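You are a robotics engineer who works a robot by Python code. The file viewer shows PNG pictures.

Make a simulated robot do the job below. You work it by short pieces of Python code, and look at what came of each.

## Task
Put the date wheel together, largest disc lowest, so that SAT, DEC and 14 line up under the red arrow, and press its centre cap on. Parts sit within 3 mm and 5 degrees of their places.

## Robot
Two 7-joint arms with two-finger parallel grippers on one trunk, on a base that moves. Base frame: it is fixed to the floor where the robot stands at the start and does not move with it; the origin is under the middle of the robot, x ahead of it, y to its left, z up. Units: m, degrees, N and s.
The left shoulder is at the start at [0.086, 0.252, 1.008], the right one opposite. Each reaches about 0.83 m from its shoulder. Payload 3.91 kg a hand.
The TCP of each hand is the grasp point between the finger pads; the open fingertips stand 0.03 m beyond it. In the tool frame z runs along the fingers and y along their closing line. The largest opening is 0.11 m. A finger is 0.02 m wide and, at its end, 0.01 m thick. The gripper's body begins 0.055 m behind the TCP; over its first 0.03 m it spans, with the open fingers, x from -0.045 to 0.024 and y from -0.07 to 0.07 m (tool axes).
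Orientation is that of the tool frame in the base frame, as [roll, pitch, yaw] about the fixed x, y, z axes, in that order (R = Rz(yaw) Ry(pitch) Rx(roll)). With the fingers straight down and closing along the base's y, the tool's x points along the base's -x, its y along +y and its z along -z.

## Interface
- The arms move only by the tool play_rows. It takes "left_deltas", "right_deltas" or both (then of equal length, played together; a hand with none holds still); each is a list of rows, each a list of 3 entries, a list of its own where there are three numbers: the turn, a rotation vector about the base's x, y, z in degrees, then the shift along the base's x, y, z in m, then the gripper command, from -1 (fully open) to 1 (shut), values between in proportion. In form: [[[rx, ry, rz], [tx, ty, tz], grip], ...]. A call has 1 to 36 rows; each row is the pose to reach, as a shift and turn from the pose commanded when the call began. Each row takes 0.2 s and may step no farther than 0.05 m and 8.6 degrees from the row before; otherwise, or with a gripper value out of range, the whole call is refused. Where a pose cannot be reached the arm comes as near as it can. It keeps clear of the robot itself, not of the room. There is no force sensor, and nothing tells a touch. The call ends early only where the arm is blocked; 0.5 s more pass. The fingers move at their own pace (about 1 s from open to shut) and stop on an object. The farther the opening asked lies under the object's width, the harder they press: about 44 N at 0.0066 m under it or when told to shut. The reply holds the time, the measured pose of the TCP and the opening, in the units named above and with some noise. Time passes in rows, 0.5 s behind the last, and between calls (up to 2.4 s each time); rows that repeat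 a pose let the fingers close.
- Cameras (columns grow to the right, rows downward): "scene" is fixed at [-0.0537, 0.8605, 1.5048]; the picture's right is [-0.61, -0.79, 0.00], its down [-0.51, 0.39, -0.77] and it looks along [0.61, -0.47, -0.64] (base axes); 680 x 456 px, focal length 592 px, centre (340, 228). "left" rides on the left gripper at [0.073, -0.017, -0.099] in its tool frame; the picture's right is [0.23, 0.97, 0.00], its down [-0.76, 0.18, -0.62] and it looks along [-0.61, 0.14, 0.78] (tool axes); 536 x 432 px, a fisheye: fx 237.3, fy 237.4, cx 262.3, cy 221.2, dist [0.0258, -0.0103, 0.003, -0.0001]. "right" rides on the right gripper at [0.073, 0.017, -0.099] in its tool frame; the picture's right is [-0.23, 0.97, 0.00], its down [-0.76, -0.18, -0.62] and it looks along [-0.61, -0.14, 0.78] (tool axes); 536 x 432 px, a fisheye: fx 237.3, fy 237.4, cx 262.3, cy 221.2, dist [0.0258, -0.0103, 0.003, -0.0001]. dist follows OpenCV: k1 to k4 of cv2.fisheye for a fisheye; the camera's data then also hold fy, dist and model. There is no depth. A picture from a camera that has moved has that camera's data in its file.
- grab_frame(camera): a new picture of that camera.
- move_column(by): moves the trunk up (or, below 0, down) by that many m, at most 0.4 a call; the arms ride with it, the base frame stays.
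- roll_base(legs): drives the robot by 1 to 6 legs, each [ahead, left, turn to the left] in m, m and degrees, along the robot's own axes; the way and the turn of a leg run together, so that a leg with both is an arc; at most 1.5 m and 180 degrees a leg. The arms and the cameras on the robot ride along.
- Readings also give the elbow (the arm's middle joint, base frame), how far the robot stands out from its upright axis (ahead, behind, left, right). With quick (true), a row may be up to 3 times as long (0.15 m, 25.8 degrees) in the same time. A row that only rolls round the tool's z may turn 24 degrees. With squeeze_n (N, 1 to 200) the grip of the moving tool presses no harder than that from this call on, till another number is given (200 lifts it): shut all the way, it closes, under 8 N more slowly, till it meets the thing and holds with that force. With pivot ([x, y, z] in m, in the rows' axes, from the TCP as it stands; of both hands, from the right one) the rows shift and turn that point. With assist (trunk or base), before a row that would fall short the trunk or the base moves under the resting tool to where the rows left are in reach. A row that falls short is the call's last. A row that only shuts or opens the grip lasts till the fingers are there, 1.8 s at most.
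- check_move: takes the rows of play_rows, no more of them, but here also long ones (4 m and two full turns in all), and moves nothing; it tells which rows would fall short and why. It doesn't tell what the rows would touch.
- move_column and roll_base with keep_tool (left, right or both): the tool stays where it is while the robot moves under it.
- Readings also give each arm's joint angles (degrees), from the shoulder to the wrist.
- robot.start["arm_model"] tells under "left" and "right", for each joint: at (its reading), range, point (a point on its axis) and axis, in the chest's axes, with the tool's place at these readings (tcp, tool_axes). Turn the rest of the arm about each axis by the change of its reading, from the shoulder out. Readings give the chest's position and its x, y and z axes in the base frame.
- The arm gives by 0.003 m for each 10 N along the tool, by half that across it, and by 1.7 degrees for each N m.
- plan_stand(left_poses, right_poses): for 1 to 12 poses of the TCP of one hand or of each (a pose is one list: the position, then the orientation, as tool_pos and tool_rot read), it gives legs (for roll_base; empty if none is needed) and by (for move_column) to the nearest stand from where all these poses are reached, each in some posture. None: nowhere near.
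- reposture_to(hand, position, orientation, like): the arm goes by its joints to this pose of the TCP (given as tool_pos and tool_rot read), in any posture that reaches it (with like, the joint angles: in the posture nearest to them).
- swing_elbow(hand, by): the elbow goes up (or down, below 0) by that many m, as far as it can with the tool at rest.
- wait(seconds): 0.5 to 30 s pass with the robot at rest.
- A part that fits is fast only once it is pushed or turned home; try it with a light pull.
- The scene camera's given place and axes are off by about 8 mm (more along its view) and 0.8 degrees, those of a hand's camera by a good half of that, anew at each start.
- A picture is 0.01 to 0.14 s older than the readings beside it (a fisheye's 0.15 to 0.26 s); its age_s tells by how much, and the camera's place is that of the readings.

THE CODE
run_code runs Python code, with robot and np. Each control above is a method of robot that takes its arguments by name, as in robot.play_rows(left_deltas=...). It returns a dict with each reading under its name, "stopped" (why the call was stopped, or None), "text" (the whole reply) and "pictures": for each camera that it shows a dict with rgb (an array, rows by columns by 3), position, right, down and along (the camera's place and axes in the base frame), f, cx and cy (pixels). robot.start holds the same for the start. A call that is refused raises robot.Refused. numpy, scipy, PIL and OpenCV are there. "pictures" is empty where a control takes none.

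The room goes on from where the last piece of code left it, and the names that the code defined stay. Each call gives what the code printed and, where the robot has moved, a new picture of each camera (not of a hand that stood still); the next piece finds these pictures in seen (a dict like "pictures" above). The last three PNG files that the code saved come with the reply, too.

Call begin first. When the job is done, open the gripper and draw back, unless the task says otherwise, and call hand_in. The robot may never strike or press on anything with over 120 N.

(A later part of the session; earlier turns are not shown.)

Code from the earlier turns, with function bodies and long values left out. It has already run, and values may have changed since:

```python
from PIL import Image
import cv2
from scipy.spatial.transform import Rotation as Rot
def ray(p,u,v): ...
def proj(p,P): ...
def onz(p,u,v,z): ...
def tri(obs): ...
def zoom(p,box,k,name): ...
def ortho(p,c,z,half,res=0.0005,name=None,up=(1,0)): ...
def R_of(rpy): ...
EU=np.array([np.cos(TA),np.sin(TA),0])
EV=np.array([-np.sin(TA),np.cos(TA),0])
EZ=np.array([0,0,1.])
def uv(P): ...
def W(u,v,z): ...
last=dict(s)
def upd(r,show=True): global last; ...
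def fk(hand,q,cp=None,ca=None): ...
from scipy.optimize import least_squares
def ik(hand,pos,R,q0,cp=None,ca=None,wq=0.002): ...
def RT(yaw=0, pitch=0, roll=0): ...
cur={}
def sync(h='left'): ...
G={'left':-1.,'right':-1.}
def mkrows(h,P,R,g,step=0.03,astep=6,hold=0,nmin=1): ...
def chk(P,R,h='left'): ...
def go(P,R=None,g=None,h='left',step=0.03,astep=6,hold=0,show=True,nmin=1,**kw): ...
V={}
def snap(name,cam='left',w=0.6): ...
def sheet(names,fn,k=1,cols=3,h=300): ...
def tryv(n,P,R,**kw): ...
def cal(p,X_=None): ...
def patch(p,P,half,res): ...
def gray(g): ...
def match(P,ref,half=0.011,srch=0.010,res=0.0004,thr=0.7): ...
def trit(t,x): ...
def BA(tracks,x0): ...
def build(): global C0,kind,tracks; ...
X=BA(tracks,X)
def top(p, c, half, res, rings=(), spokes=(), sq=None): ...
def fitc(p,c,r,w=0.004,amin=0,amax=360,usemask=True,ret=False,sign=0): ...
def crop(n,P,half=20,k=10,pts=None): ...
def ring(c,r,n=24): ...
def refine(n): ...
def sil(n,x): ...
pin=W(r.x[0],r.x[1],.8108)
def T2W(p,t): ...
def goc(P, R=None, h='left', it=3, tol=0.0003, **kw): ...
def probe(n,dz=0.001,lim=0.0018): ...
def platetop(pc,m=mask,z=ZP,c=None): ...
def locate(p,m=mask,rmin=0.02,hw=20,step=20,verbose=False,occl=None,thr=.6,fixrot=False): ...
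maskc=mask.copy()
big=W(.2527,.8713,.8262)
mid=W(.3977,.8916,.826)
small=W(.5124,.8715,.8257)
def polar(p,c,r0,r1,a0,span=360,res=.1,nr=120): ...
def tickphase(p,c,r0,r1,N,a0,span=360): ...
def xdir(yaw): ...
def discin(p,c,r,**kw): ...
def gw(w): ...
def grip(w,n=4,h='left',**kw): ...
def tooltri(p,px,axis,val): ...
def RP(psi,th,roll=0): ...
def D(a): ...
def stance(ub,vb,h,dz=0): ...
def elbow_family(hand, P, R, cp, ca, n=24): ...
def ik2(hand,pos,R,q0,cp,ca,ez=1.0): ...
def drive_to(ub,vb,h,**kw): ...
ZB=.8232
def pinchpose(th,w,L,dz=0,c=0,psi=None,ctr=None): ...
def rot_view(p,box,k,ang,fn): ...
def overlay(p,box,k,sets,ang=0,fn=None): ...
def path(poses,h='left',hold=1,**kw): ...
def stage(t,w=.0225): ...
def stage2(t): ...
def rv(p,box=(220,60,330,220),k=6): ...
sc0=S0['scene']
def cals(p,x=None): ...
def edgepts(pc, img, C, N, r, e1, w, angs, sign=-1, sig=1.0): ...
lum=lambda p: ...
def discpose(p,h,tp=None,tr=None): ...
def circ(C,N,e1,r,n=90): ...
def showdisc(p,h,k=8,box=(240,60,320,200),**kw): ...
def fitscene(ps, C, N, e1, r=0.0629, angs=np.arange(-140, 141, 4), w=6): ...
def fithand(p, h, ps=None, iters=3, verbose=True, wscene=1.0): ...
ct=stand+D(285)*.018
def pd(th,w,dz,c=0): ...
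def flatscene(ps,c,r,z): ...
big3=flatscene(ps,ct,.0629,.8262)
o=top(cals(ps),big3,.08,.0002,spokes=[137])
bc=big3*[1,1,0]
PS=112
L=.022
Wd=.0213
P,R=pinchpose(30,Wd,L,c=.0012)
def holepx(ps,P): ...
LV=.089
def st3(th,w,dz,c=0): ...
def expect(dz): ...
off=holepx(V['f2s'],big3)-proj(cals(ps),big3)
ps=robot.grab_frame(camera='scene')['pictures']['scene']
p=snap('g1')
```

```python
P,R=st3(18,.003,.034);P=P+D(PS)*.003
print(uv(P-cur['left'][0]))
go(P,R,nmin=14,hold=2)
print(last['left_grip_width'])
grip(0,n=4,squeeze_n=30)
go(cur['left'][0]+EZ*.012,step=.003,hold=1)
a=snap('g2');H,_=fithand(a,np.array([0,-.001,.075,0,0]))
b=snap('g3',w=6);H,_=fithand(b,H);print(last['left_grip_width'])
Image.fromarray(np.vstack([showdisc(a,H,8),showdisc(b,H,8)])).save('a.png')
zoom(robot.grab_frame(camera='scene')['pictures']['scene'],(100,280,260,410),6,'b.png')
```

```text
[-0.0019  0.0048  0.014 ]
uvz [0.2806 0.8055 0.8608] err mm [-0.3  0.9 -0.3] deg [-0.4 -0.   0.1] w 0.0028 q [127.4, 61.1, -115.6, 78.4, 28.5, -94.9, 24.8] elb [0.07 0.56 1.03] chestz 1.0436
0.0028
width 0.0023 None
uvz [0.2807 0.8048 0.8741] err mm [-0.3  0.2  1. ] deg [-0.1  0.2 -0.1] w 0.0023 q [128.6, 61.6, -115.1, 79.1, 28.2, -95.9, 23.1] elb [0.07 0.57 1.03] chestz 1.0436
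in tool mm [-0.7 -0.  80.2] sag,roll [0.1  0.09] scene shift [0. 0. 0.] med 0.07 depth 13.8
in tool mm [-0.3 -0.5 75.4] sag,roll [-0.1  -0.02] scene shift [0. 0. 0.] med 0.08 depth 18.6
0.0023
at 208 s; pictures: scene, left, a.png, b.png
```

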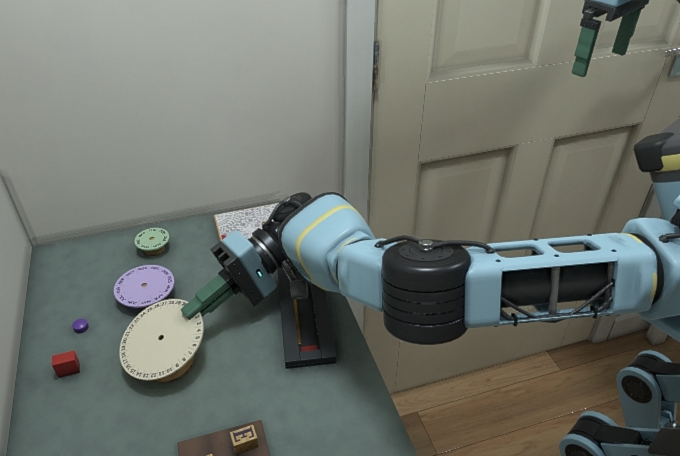

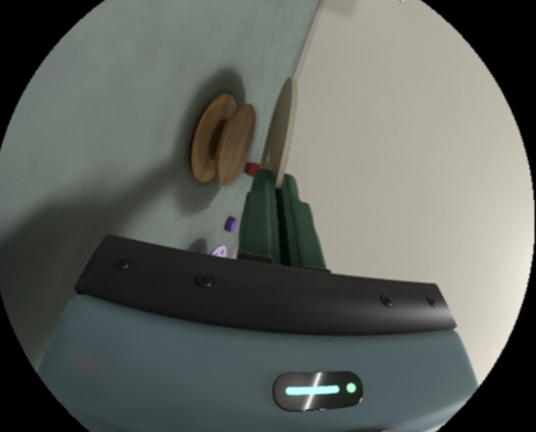

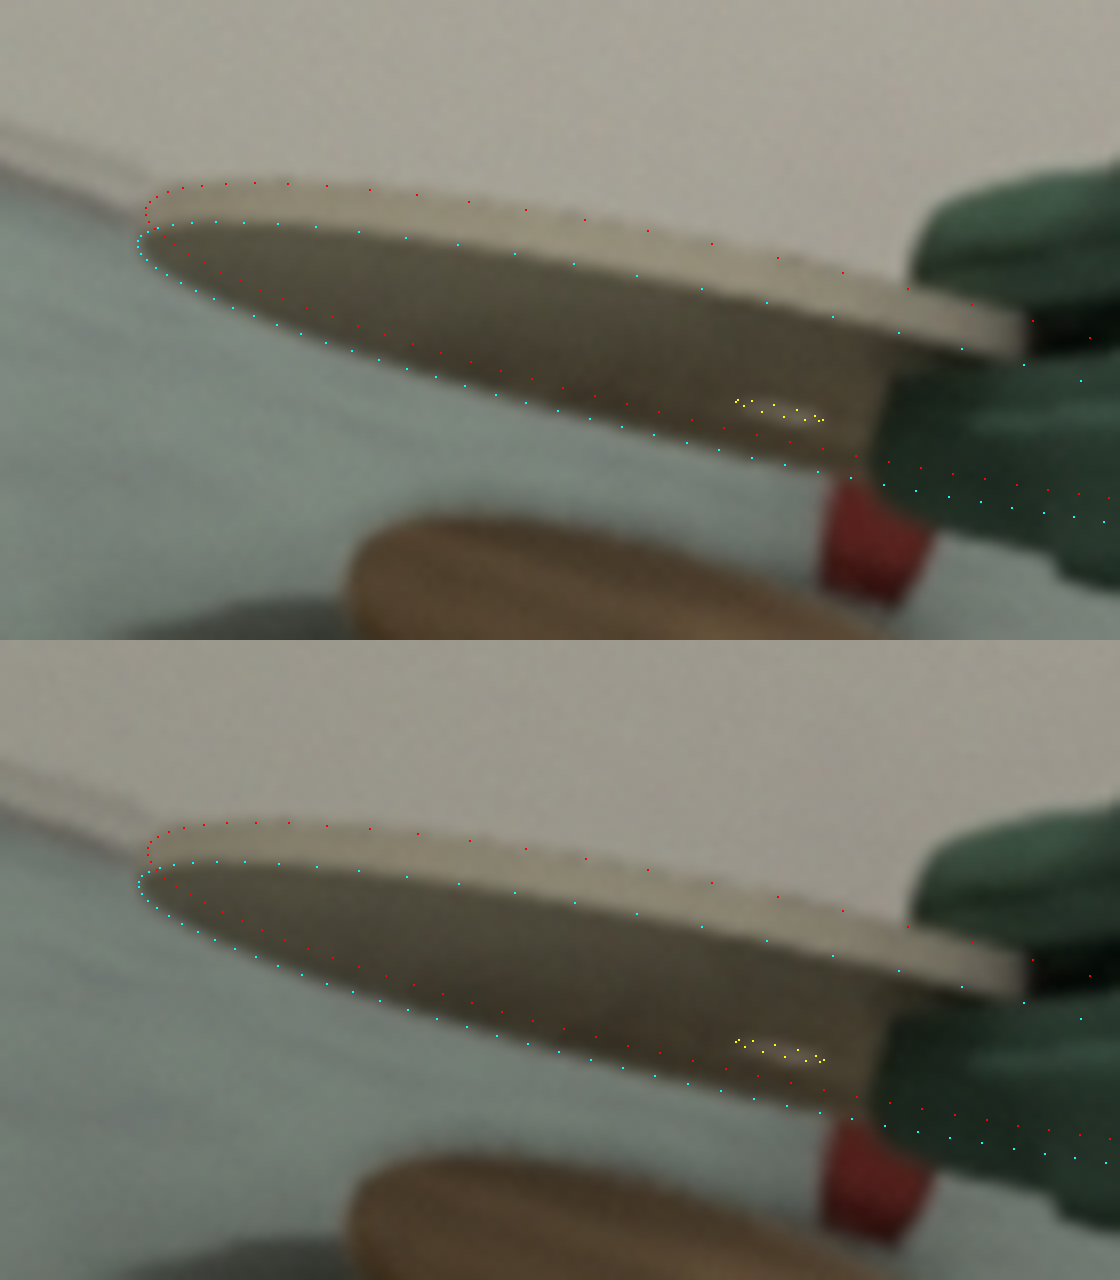

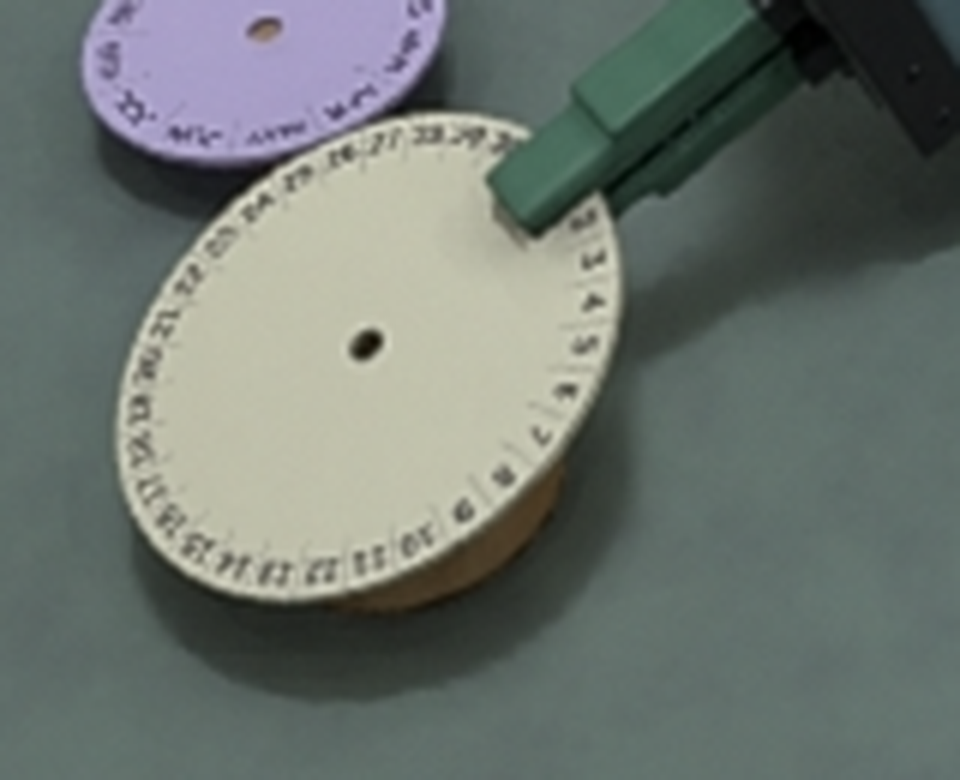

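```python
H=np.array([-.0004,-.0003,.076,0,0])
def holdpose(C,psi,th):
    R=RP(psi,th);return C-R.apply(H[:3]),R
go(cur['left'][0]+EZ*.04,step=.01)
P,R=holdpose(W(.38,.74,.90),85,10);chk(P,R);go(P,R,step=.012,astep=2.5)
P,R=holdpose(pin*[1,1,0]+EZ*.89,63.6,6.5);chk(P,R);go(P,R,step=.012,astep=2.5)
```

```text
uvz [0.2811 0.8052 0.9118] err mm [ 0.1  0.6 -1.3] deg [-0.1  0.3  0. ] w 0.0023 q [132.4, 63.1, -113.2, 81.0, 27.6, -98.2, 18.2] elb [0.06 0.56 1.05] chestz 1.0436
every row is in reach
uvz [0.3731 0.664  0.9134] err mm [ 0.  -1.6 -0.1] deg [-0.   0.2  0.2] w 0.0023 q [129.4, 60.1, -112.1, 107.5, 12.8, -103.8, 20.7] elb [0.08 0.56 1.04] chestz 1.0436
every row is in reach
uvz [0.4612 0.6058 0.8958] err mm [ 0.6 -0.8 -3.1] deg [ 0.2  0.2 -0.1] w 0.0023 q [125.6, 53.2, -113.2, 107.0, 1.9, -91.1, 21.2] elb [0.12 0.56 1.03] chestz 1.0472
at 215 s; pictures: scene, left
```

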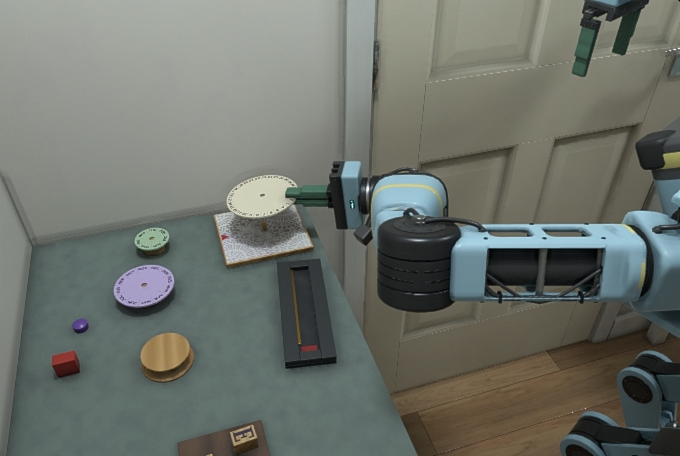

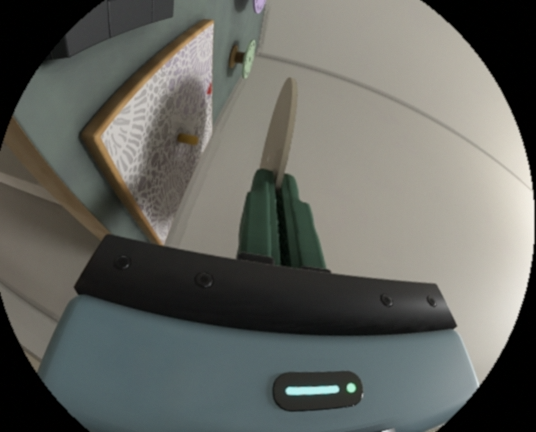

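```python
P,R=holdpose(pin*[1,1,0]+EZ*.838,63.6,6.5);chk(P,R);go(P,R,step=.008,hold=1)
p=snap('h0');ps=robot.grab_frame(camera='scene')['pictures']['scene']
C,N,e=discpose(p,H);print(uv(C))
overlay(p,(225,115,305,195),14,[(circ(C-N*.0015,N,e,.0044,16),(255,255,0)),(ring(pin,.004),(0,255,255)),(ring(pin+EZ*.0162,.002),(0,255,255))],90,'a.png')
pc=cals(ps);pc['done']=True
overlay(pc,(205,180,325,275),10,[(circ(C+N*.0015,N,e,.063),(255,0,0)),(circ(C+N*.0015,N,e,.0044,12),(255,0,0))],0,'b.png');
```

```text
every row is in reach
uvz [0.4603 0.6064 0.8453] err mm [-0.4 -0.2 -1.6] deg [0.1 0.3 0.1] w 0.0023 q [122.4, 50.8, -116.5, 103.5, -0.5, -90.7, 26.8] elb [0.13 0.55 1.01] chestz 1.0396
[0.494  0.6739 0.8366]
at 217 s; pictures: scene, left, a.png, b.png
```

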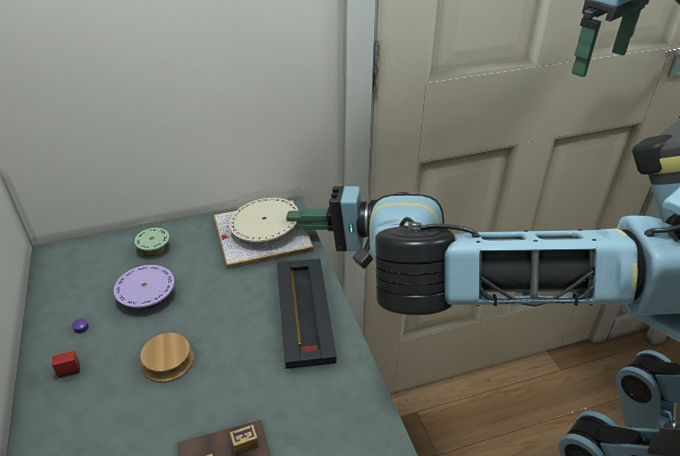

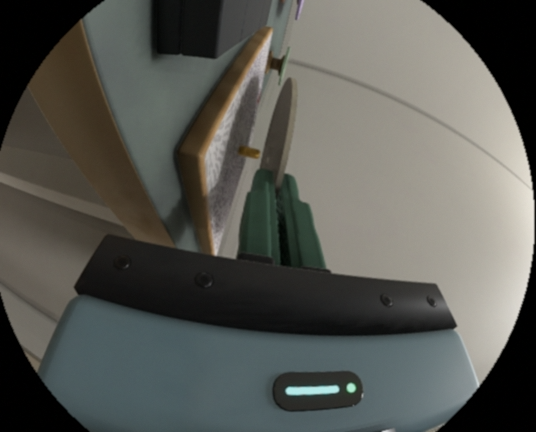

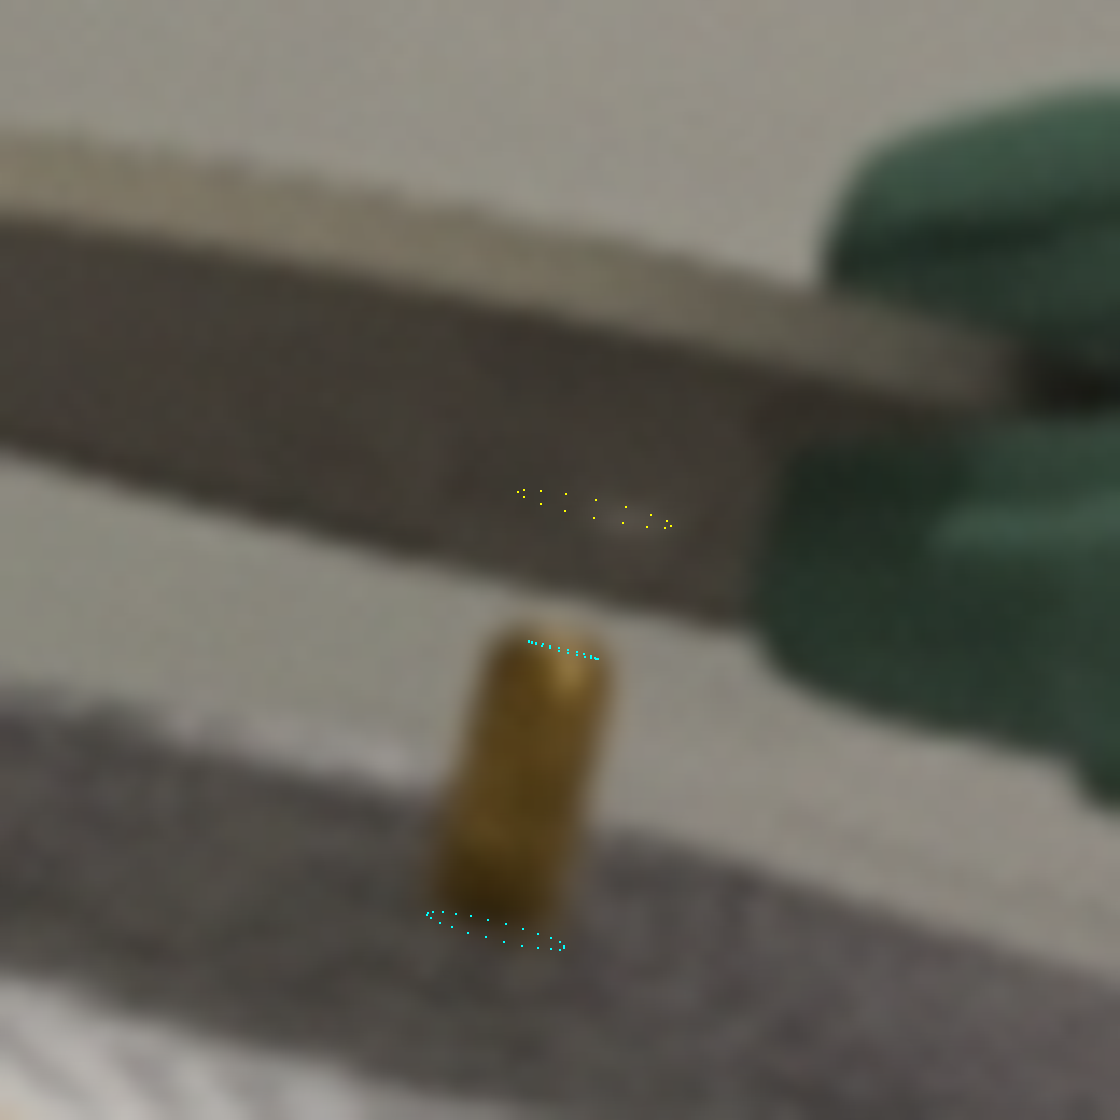

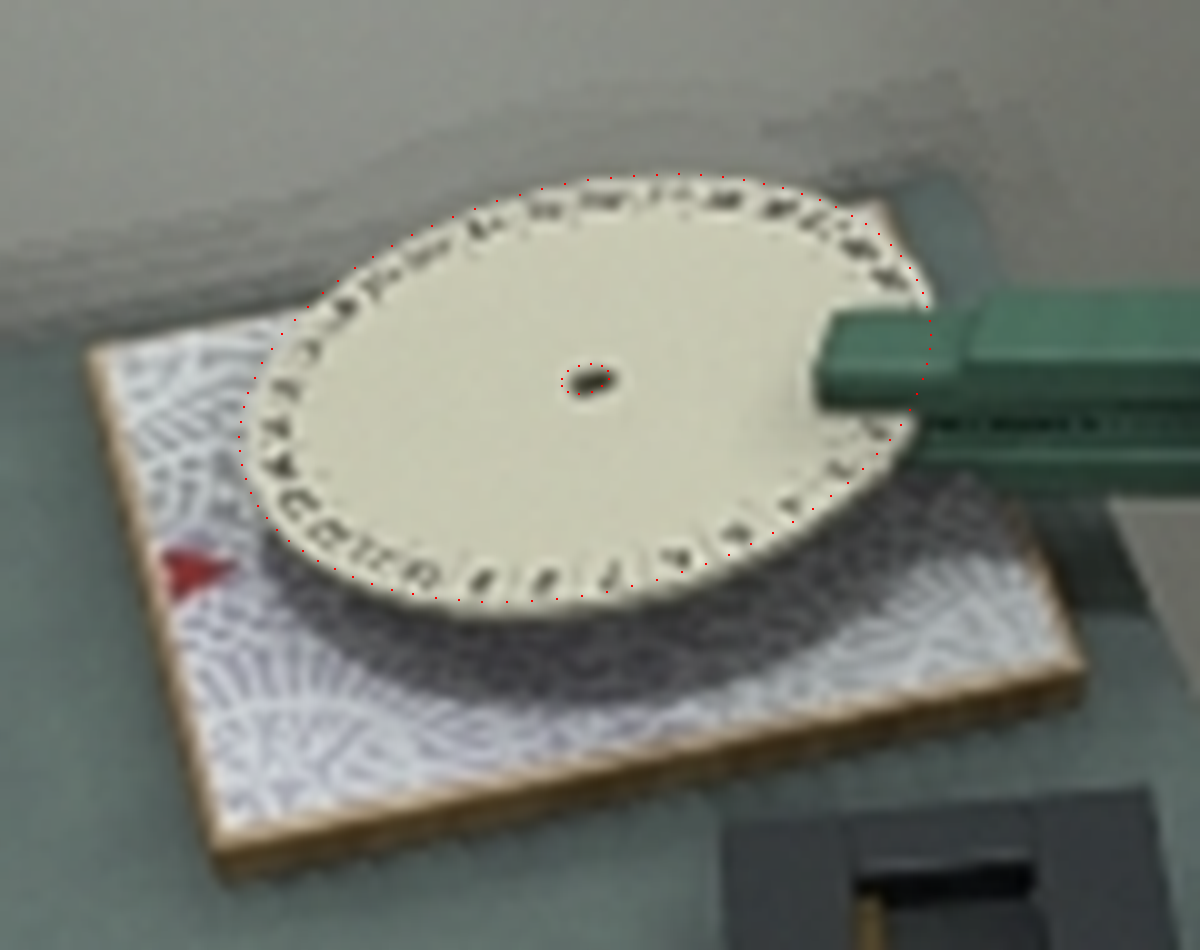

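```python
def pinaxis(p):
    # lateral offset (m, along the horizontal normal to the view) of the seen pin from its model, and the height of its seen top
    pc=cal(p);d=(pin-pc['position'])*[1,1,0];d/=np.linalg.norm(d);lat=np.cross(EZ,d)
    ss=np.arange(-.009,.00901,.0001);zz=np.arange(.003,.024,.0002)
    Q=pin+ss[None,:,None]*lat+zz[:,None,None]*EZ;w=proj(pc,Q).astype(np.float32)
    g=cv2.remap(p['rgb'].astype(np.float32),w[...,0],w[...,1],cv2.INTER_CUBIC);y=np.clip((g[...,0]-g[...,2])/(g[...,0]+g[...,2]+10)-.12,0,None)
    rows=(zz>.004)&(zz<.011);pr=np.minimum(y[rows].mean(0),.6*y[rows].mean(0).max());off=(pr*ss).sum()/pr.sum()
    col=y[:,abs(ss-off)<.002].mean(1);top_=zz[np.nonzero(col>.25*col.max())[0].max()]
    return off,lat,top_
def where(p,ps,verbose=True):
    C,N,e=discpose(p,H);off,lat,tp_=pinaxis(p)
    c=C.copy()
    for w in (2.5,1.5):
        an=np.arange(-130,140,4.);q,n,g,d=edgepts(cals(ps),lum(ps),c+N*.0015,N,.0629,e,w,an)
        keep=(d@EU>-.35)|True
        rr=np.where(d@EU<-.2,1,0)
        f=lambda x:((proj(cals(ps),np.r_[x[:2],c[2]]+N*.0015+(.0629+x[2])*d)-q)*n).sum(1)[rr==0]
        r_=least_squares(lambda x:np.r_[f(x),x[2]/.0003*.5],np.r_[c[:2],0],x_scale=.001,loss='cauchy',f_scale=.2);c=np.r_[r_.x[:2],c[2]]
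    hp=holepx(ps,C);oh=onz(cals(ps),*hp,C[2]+.0015)
    print('z %.4f'%C[2],'model',(uv(C-pin)[:2]*1000).round(1),'scene rim',(uv(c-pin)[:2]*1000).round(1),'scene hole',(uv(oh-pin)[:2]*1000).round(1),'| lat dir',uv(lat)[:2].round(2),'hand lat %.1f'%(((C-pin)@lat-off)*1000),'scene lat %.1f'%((c-pin)@lat*1000),'pin top %.4f'%tp_)
    return C,c,off,lat
where(p,ps)
print('ref hole bias',uv(onz(cals(ps),*holepx(V['f2s'],big3),.8262)-big3)*1000)
C,N,e=discpose(p,H)
o=top(cals(ps),C+EZ*.0015,.08,.0002,spokes=[90]);Image.fromarray(o).save('a.png')
```

```text
z 0.8366 model [-0.6 -0.1] scene rim [-0.8 -1.2] scene hole [-2.1 -1. ] | lat dir [-0.67  0.75] hand lat -0.2 scene lat -0.4 pin top 0.0166
ref hole bias [-0.257  -0.0929  0.    ]
at 217 s; pictures: a.png
```

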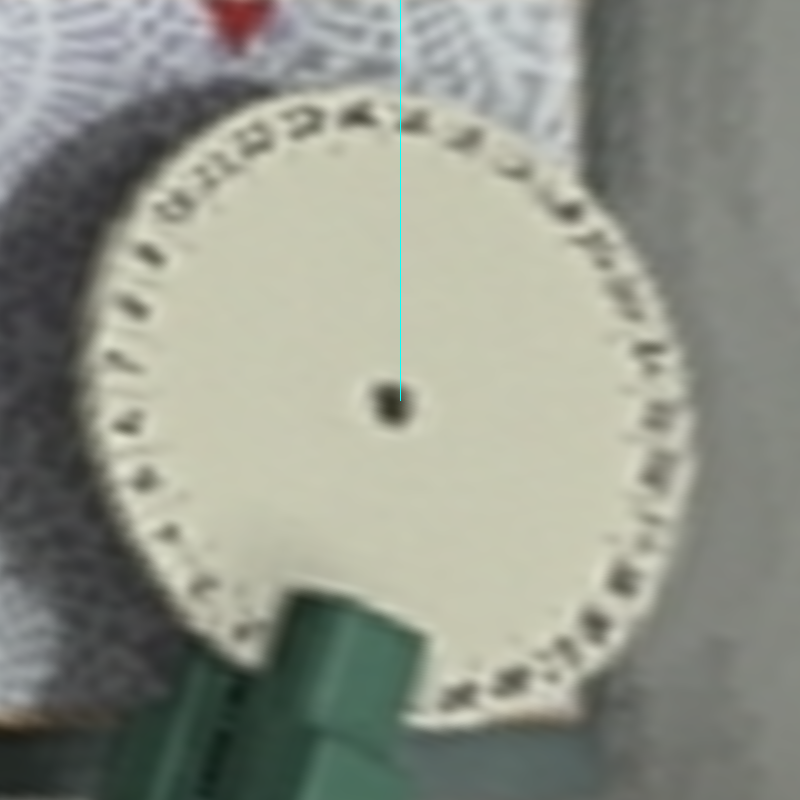

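```python
def step_look(du,dv,dz,name='h',nmin=2):
    go(cur['left'][0]+W(du,dv,dz),step=.002,hold=1,nmin=nmin)
    p=snap(name);ps=robot.grab_frame(camera='scene')['pictures']['scene'];V[name+'s']=ps
    where(p,ps);C,N,e=discpose(p,H)
    return overlay(p,(235,115,305,195),10,[(circ(C-N*.0015,N,e,.0044,16),(255,255,0))],90)
a=step_look(.001,.001,-.007,'h1')
Image.fromarray(a).save('a.png')
```

```text
uvz [0.4617 0.6067 0.84  ] err mm [ 0.1 -0.8  0.1] deg [0.1 0.2 0.1] w 0.0023 q [121.6, 50.5, -116.5, 102.9, -1.0, -90.6, 27.4] elb [0.13 0.55 1.  ] chestz 1.0396
z 0.8310 model [0.8 0.3] scene rim [-2.2 -0.5] scene hole [-3.2 -0.5] | lat dir [-0.66  0.75] hand lat -1.9 scene lat 1.1 pin top 0.0172
at 219 s; pictures: scene, left, a.png
```

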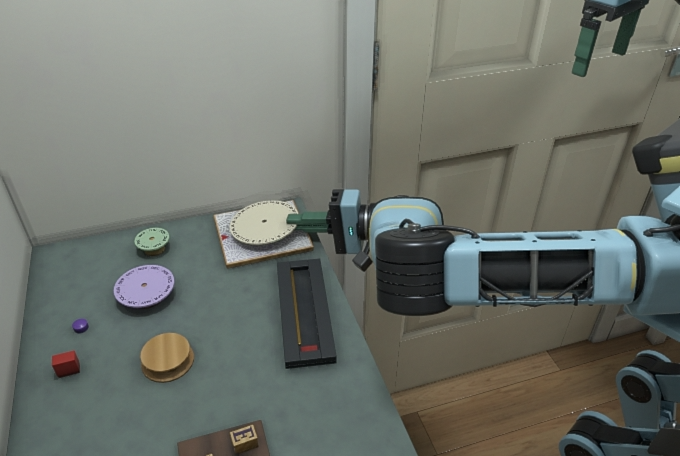

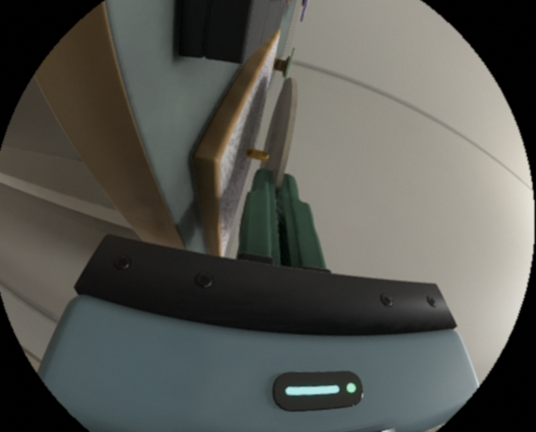

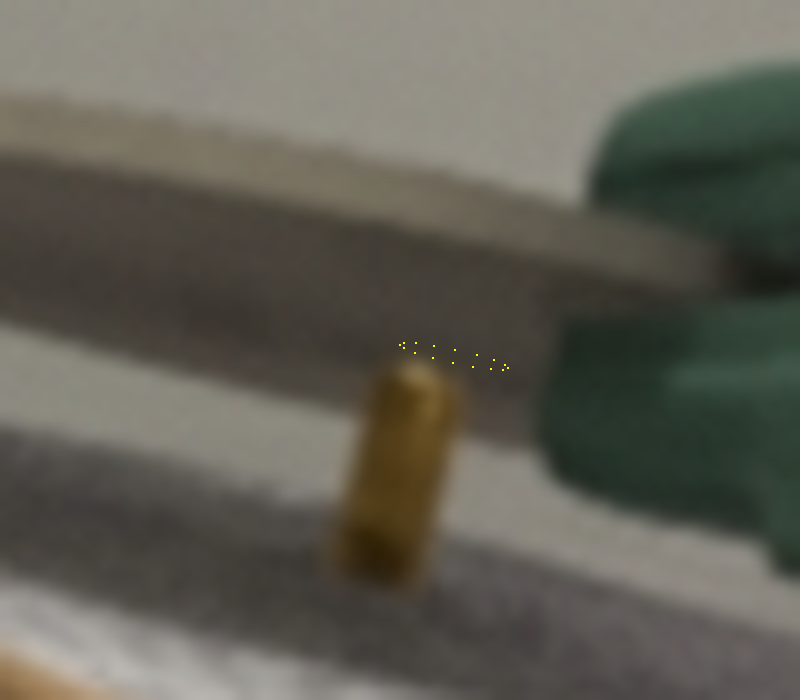

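```python
ps0=ps
p2=snap('h2',w=1);ps2=robot.grab_frame(camera='scene')['pictures']['scene']
where(p2,ps2);print(p2['tp'],V['h1']['tp'])
C,N,e=discpose(p2,H)
for x in (ps0,V['h1s'],ps2): print(holepx(x,C),holepx(x,mid),x['age_s'])
def sv(x,p):
    C,N,e=discpose(p,H);pc=cals(x);pc['done']=True
    return overlay(pc,(215,185,315,260),6,[(circ(C+N*.0015,N,e,.063),(255,0,0)),(circ(C+N*.0015,N,e,.0044,12),(255,0,0))])
def hv(p):
    C,N,e=discpose(p,H)
    return overlay(p,(225,110,305,210),6,[(circ(C-N*.0015,N,e,.0044,16),(255,255,0)),(ring(pin,.004),(0,255,255)),(ring(pin+EZ*.0175,.002),(0,255,255))],90)
Image.fromarray(np.vstack([np.hstack([sv(ps0,V['h0']),sv(V['h1s'],V['h1']),sv(ps2,p2)]),np.hstack([hv(V['h0']),hv(V['h1']),hv(p2)])])).save('a.png')
```

```text
z 0.8310 model [0.8 0.4] scene rim [-2.1 -0.5] scene hole [-3.1 -0.4] | lat dir [-0.66  0.75] hand lat -1.9 scene lat 1.0 pin top 0.0170
[0.6413 0.4124 0.84  ] [0.6413 0.4123 0.84  ]
[263.7789 217.7759] [143.6621 284.0031] 0.023
[263.8916 220.6236] [143.6613 283.9988] 0.026
[263.8209 220.6081] [143.6712 284.0079] 0.028
at 220 s; pictures: scene, a.png
```

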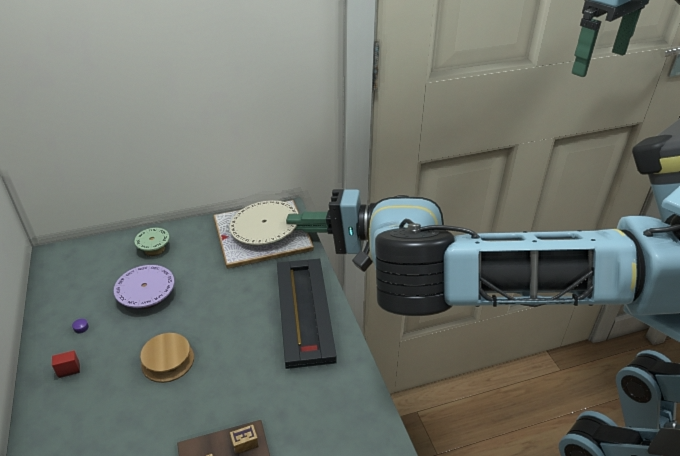

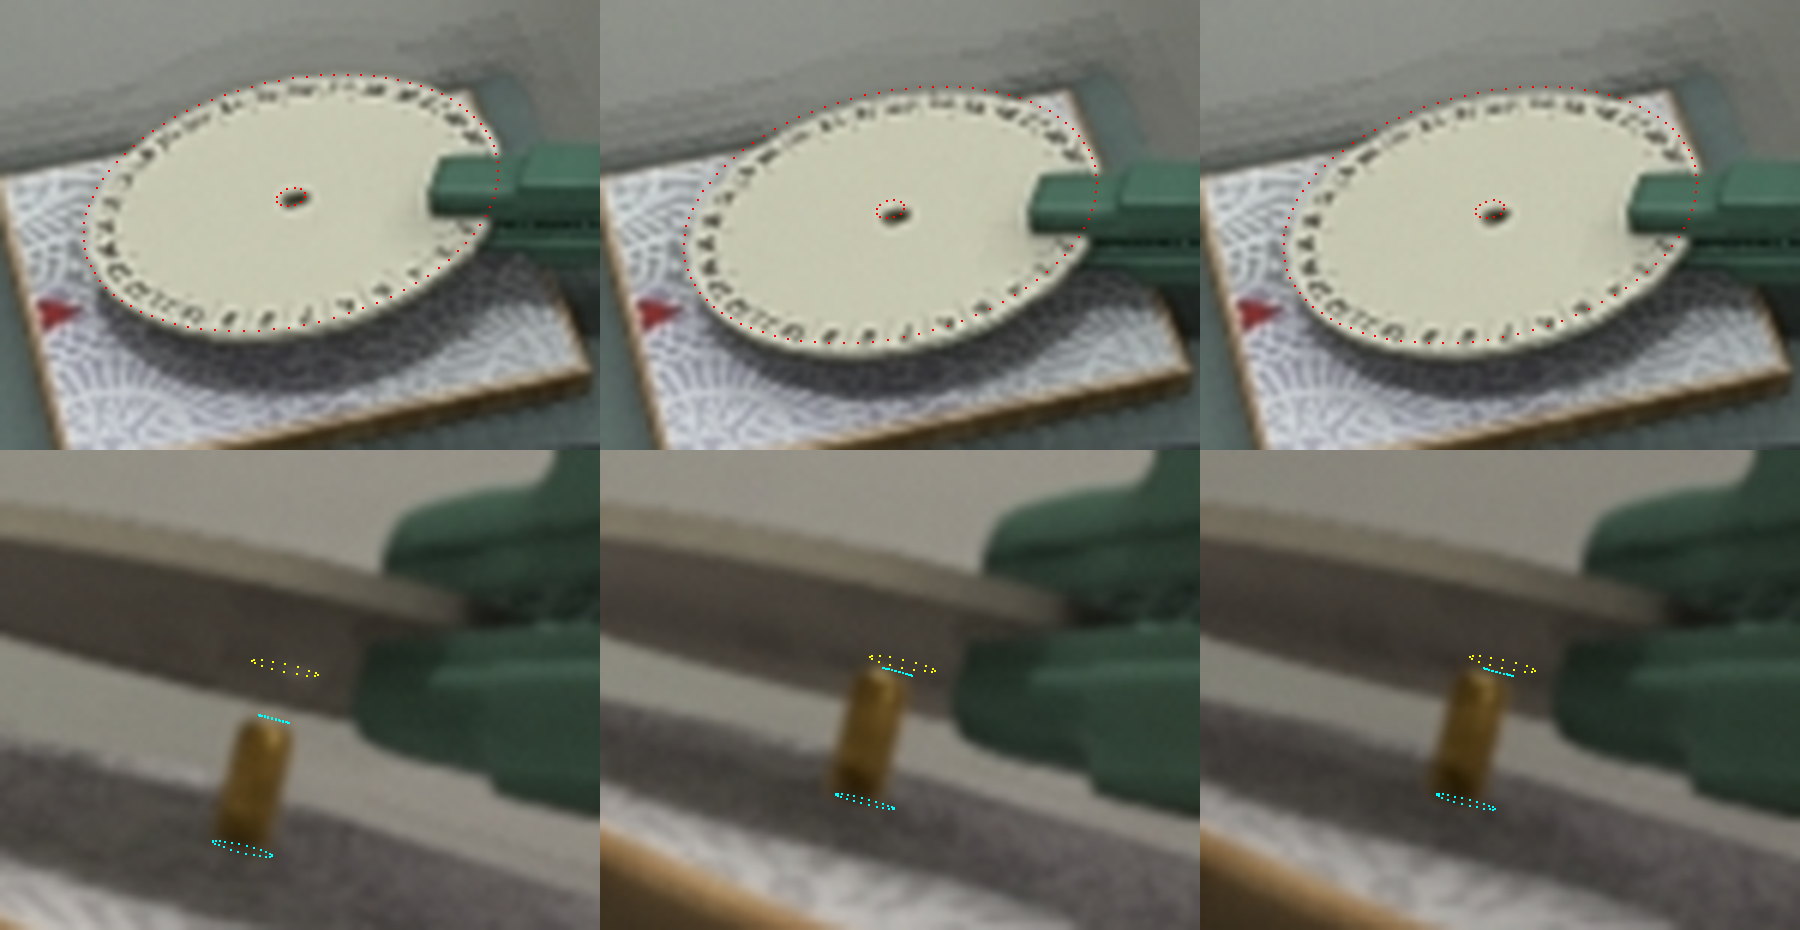

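```python
def shiftpx(a,b,c,hw=8,sr=14):
    x,y=int(round(c[0])),int(round(c[1]));k=4
    A=cv2.resize(a['rgb'][y-hw:y+hw,x-hw:x+hw],None,fx=k,fy=k,interpolation=cv2.INTER_CUBIC).astype(np.float32)
    B=cv2.resize(b['rgb'][y-hw-sr:y+hw+sr,x-hw-sr:x+hw+sr],None,fx=k,fy=k,interpolation=cv2.INTER_CUBIC).astype(np.float32)
    cc=cv2.matchTemplate(B,A,cv2.TM_CCOEFF_NORMED);i,j=np.unravel_index(cc.argmax(),cc.shape)
    return np.array([j/k-sr,i/k-sr]),round(float(cc.max()),2)
print('fingers',shiftpx(V['h0'],V['h1'],(300,200),12,3),shiftpx(V['h0'],V['h1'],(204,280),10,3))
for nm,c in (('hole',(264,218)),('tip',(290,216)),('step',(303,214)),('body',(336,195)),('led',(352,228)),('cam',(362,258)),('wrist',(405,222)),('arrow',(225,237))):
    print(nm,shiftpx(ps0,V['h1s'],c,6,5))
C=discpose(V['h0'],H)[0]
print('scene J',[(proj(cals(ps0),C+d*.001)-proj(cals(ps0),C)).round(2) for d in (EU,EV,EZ)])
for nm,P in (('pin mid',pin+EZ*.008),('small',small-EZ*.01),('corner',W(.4222,.602,.8108)),('corner2',W(.4222,.756,.8108)),('tray',W(.3925,.675,.815))):
    a,b=proj(cal(V['h0']),P),proj(cal(V['h1']),P)
    print(nm,a.round(1),'pred',(b-a).round(2),'seen',shiftpx(V['h0'],V['h1'],a,9,20 if a[1]>30 else 6))
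print(uv(V['h1']['position']-V['h0']['position']),uv(V['h1']['tp']-V['h0']['tp']))
```

```text
fingers (array([0., 0.]), 1.0) (array([0., 0.]), 0.97)
hole (array([0.  , 2.75]), 0.99)
tip (array([0., 3.]), 1.0)
step (array([0., 3.]), 0.99)
body (array([-0.25,  3.25]), 0.99)
led (array([-0.25,  3.  ]), 0.92)
cam (array([-0.25,  3.  ]), 0.99)
wrist (array([-0.5 ,  1.75]), 0.99)
arrow (array([0., 0.]), 0.99)
scene J [array([-0.12, -0.33]), array([-0.54,  0.11]), array([-0.05, -0.43])]
pin mid [247.9 152.3] pred [7.9  3.85] seen (array([5.75, 1.75]), 0.95)
small [278.2  63.9] pred [4.44 2.45] seen (array([5.25, 1.5 ]), 0.93)
corner [200.8 156.8] pred [16.72  7.03] seen (array([15.75,  4.  ]), 1.0)
corner2 [271.9  27.7] pred [7.67 3.47] seen (array([6., 6.]), 0.83)
tray [262.9  20.2] pred [12.74  5.11] seen (array([-0.75,  1.5 ]), 0.77)
[-0.0009  0.0005 -0.0067] [ 0.0013  0.0004 -0.0056]
at 220 s; pictures: none, as the robot has not moved
```

```python
Ms=[];Rs=[]
for n,p in V.items():
    if p.get('tp') is not None and p.get('model')=='fisheye':
        Ms.append(p['tr'].inv().apply(p['position']-p['tp']));Rs.append(p['tr'].inv()*Rot.from_matrix(np.array([p['right'],p['down'],p['along']]).T))
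Ms=np.array(Ms);MT=Ms.mean(0);MR=Rot.concatenate(Rs).mean();print(MT,Ms.std(0),len(Ms),np.std([(MR.inv()*r).as_rotvec(degrees=True) for r in Rs],0))
MT=np.array([.073,-.017,-.099])*.5+MT*.5
def toolof(pc):
    # pc: calibrated camera -> tool pose
    Rc=Rot.from_matrix(np.array([pc['right'],pc['down'],pc['along']]).T)*Rot.from_rotvec(X[3:]).inv()
    o=pc['position']-Rc.apply(X[:3]);Rt=Rc*MR.inv();return o-Rt.apply(MT),Rt
def retool(p):
    if 'tp0' not in p:p['tp0'],p['tr0']=p['tp'],p['tr']
    p['tp'],p['tr']=toolof(cal(p));return p
pc=locate(V['x'],maskc,verbose=True);print('touch TCP',uv(toolof(pc)[0]))
for n in ('g2','g3','h0','h1','h2'):retool(V[n])
for n in ('g2','g3'):Hh,_=fithand(V[n],H)
g=lum(V['g3']);g=(g+lum(V['g2']))/2;sub=g[148:169,262:276];w=np.clip(sub-cv2.GaussianBlur(g,(0,0),3)[148:169,262:276]-1,0,None)
p=V['g3'];C,N,e=discpose(p,Hh);print('hole px model',proj(cal(p),C-N*.0015))
overlay(p,(255,140,285,175),30,[(circ(C-N*.0015,N,e,.0044,24),(255,255,0))],0,'a.png');
```

```text
[ 0.0733 -0.017  -0.0984] [0.0011 0.001  0.0007] 46 [0.0824 0.0877 0.0859]
n 47 med 0.11 d [-0.   0.2 -0.6] [ 0.25 -0.08 -0.12]
touch TCP [0.4447 0.7009 0.8412]
in tool mm [-0.2  0.3 76.7] sag,roll [-0.08  0.12] scene shift [0. 0. 0.] med 0.09 depth 17.3
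in tool mm [-0.1  0.1 75.6] sag,roll [-0.13  0.1 ] scene shift [0. 0. 0.] med 0.09 depth 18.4
hole px model [268.1887 156.5968]
at 220 s; pictures: a.png
```

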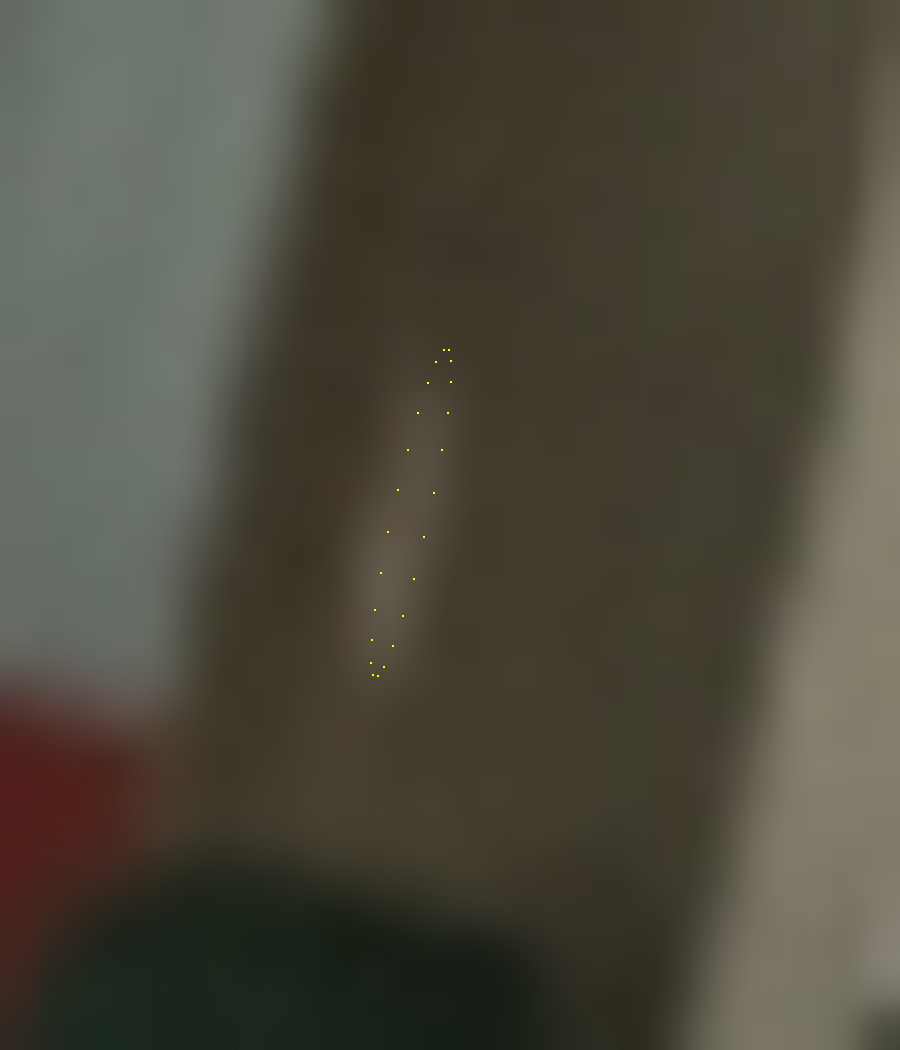

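```python
H=np.array([-.00015,.0002,.0761,-.1,.1])
_snap=snap
def snap(name,cam='left',w=.6):
    p=_snap(name,cam,w)
    return retool(p) if cam=='left' else p
def where2(p,ps):
    C,c,off,lat=where(p,ps);hl=(C-pin)@lat-off
    d=c-cals(ps)['position'];t=(hl-(c-pin)@lat)/(d@lat);c2=c+t*d
    print('  => offset uv mm',(uv(c2-pin)[:2]*1000).round(1),'z %.4f'%c2[2]);return c2
where2(V['h0'],ps0);where2(V['h2'],ps2);
```

```text
z 0.8365 model [-0.4  0.6] scene rim [-0.8 -1.2] scene hole [-2. -1.] | lat dir [-0.67  0.75] hand lat 0.3 scene lat -0.3 pin top 0.0166
  => offset uv mm [-1.6 -1.1] z 0.8371
z 0.8298 model [-1.7  1.6] scene rim [-0.6 -0.8] scene hole [-1.7 -0.6] | lat dir [-0.66  0.75] hand lat 0.7 scene lat -0.2 pin top 0.0170
  => offset uv mm [-1.8 -0.6] z 0.8307
at 220 s; pictures: none, as the robot has not moved
```

```python
def step_look(du,dv,dz,name='h',nmin=2):
    go(cur['left'][0]+W(du,dv,dz),step=.001,hold=1,nmin=nmin)
    p=snap(name);ps=robot.grab_frame(camera='scene')['pictures']['scene'];V[name+'s']=ps
    where2(p,ps);C,N,e=discpose(p,H);print('rim shift',shiftpx(V['h2'],p,(290,88),10,4))
    a=overlay(p,(235,115,305,195),8,[(circ(C-N*.0015,N,e,.0044,16),(255,255,0))],90)
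    b=np.array(Image.fromarray(ps['rgb']).crop((244,205,284,240)).resize((640,560),Image.BICUBIC))
    return np.vstack([a,b])
a=step_look(.0012,.0006,0,'h3');b=step_look(0,0,-.004,'h4')
Image.fromarray(np.hstack([a,b])).save('a.png')
```

```text
uvz [0.462  0.6082 0.839 ] err mm [-0.8  0.1 -0.9] deg [0.1 0.3 0.1] w 0.0023 q [121.5, 50.4, -116.4, 102.6, -0.9, -90.4, 27.4] elb [0.13 0.55 1.  ] chestz 1.0396
z 0.8306 model [1.  3.3] scene rim [-0.6  0.3] scene hole [-1.5  0.3] | lat dir [-0.66  0.75] hand lat 0.4 scene lat 0.6 pin top 0.0178
  => offset uv mm [-0.3  0.2] z 0.8304
rim shift (array([0., 0.]), 1.0)
uvz [0.4621 0.608  0.8355] err mm [-0.7 -0.1 -0.4] deg [0.1 0.3 0.1] w 0.0023 q [121.1, 50.3, -116.5, 102.2, -1.2, -90.3, 27.7] elb [0.13 0.55 1.  ] chestz 1.0396
z 0.8261 model [1.7 3.5] scene rim [0.4 0.1] scene hole [-0.2  0. ] | lat dir [-0.66  0.75] hand lat 0.5 scene lat -0.2 pin top 0.0140
  => offset uv mm [-0.5  0.3] z 0.8269
rim shift (array([0.25, 1.25]), 0.97)
at 223 s; pictures: scene, left, a.png
```

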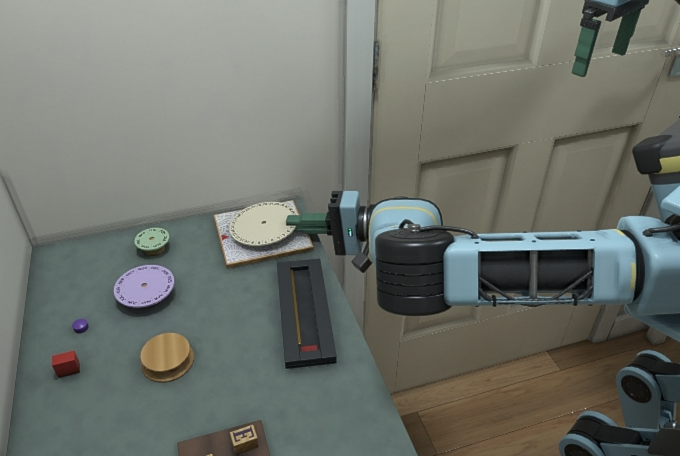

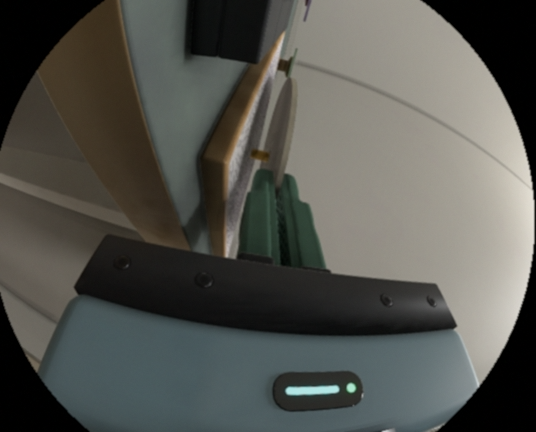

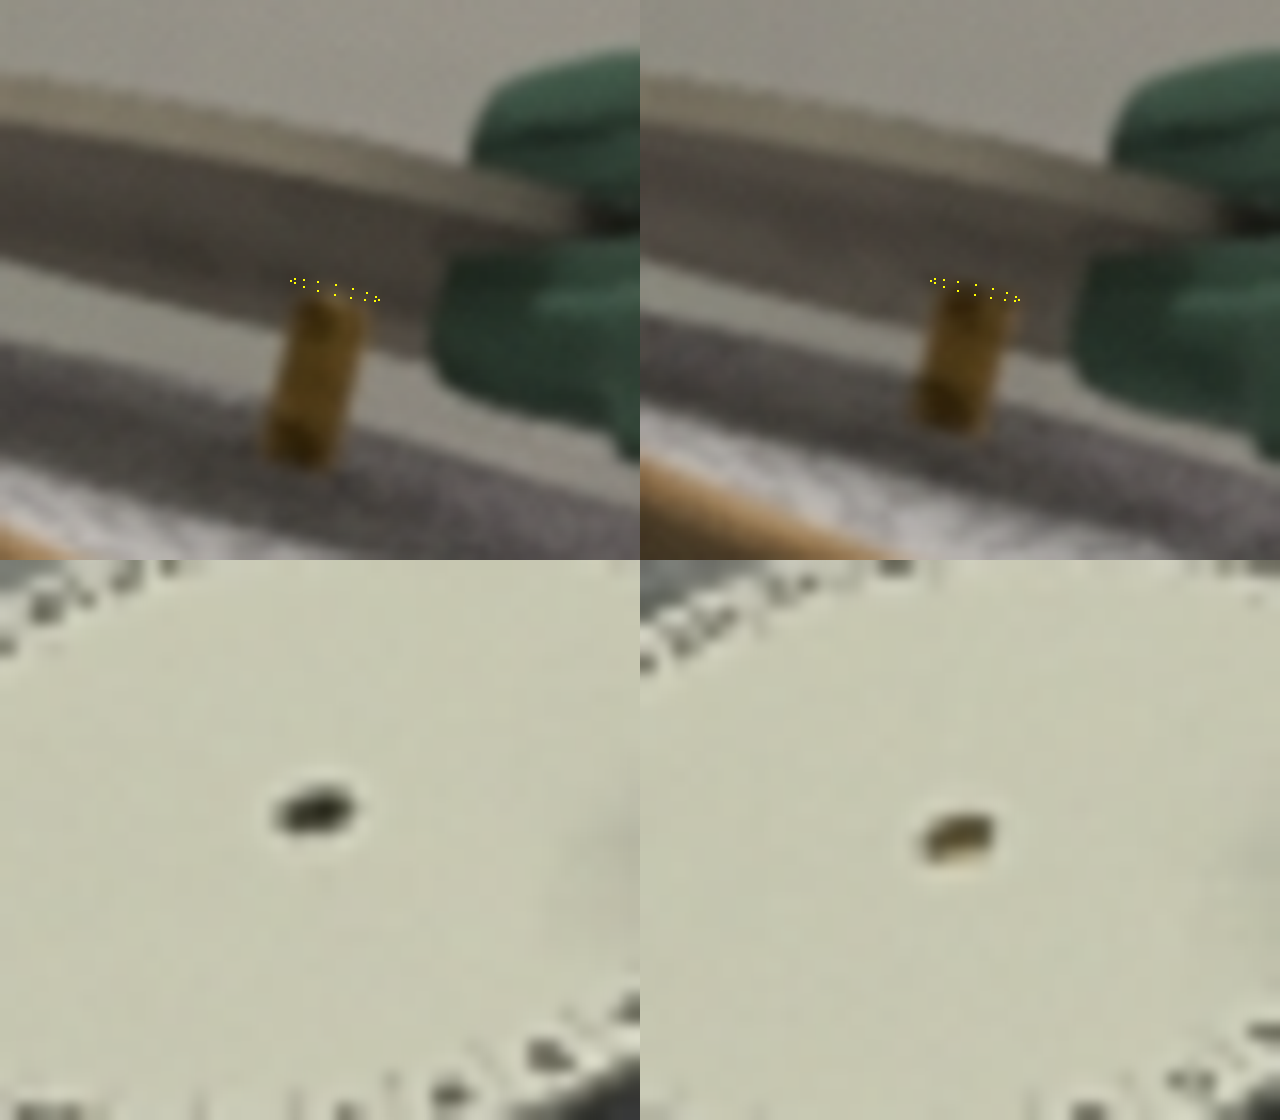

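```python
a=step_look(0.0002,0,-.003,'h5');b=step_look(0,0,-.0025,'h6')
Image.fromarray(np.hstack([a,b])).save('a.png')
rot_view(V['h6'],(190,40,340,270),6,90,'b.png')
```

```text
uvz [0.4622 0.6071 0.8331] err mm [-0.8 -1.1  0.2] deg [0.1 0.3 0.2] w 0.0023 q [120.6, 49.9, -116.4, 101.6, -1.4, -90.2, 28.0] elb [0.13 0.55 1.  ] chestz 1.0396
z 0.8239 model [1.9 2.7] scene rim [-0.2  0.9] scene hole [-0.4  1. ] | lat dir [-0.67  0.74] hand lat 0.2 scene lat 0.8 pin top 0.0116
  => offset uv mm [0.6 0.8] z 0.8233
rim shift (array([0.5 , 0.75]), 0.97)
uvz [0.4631 0.6073 0.8304] err mm [ 0.1 -0.8 -0. ] deg [0.1 0.3 0.1] w 0.0023 q [120.4, 49.9, -116.4, 101.5, -1.6, -90.1, 28.2] elb [0.13 0.55 1.  ] chestz 1.0396
z 0.8207 model [2.6 2.6] scene rim [1.2 1. ] scene hole [1.8 0.4] | lat dir [-0.67  0.74] hand lat 0.3 scene lat -0.0 pin top 0.0084
  => offset uv mm [0.8 1.1] z 0.8211
rim shift (array([0.75, 0.25]), 0.94)
at 226 s; pictures: scene, left, a.png, b.png
```

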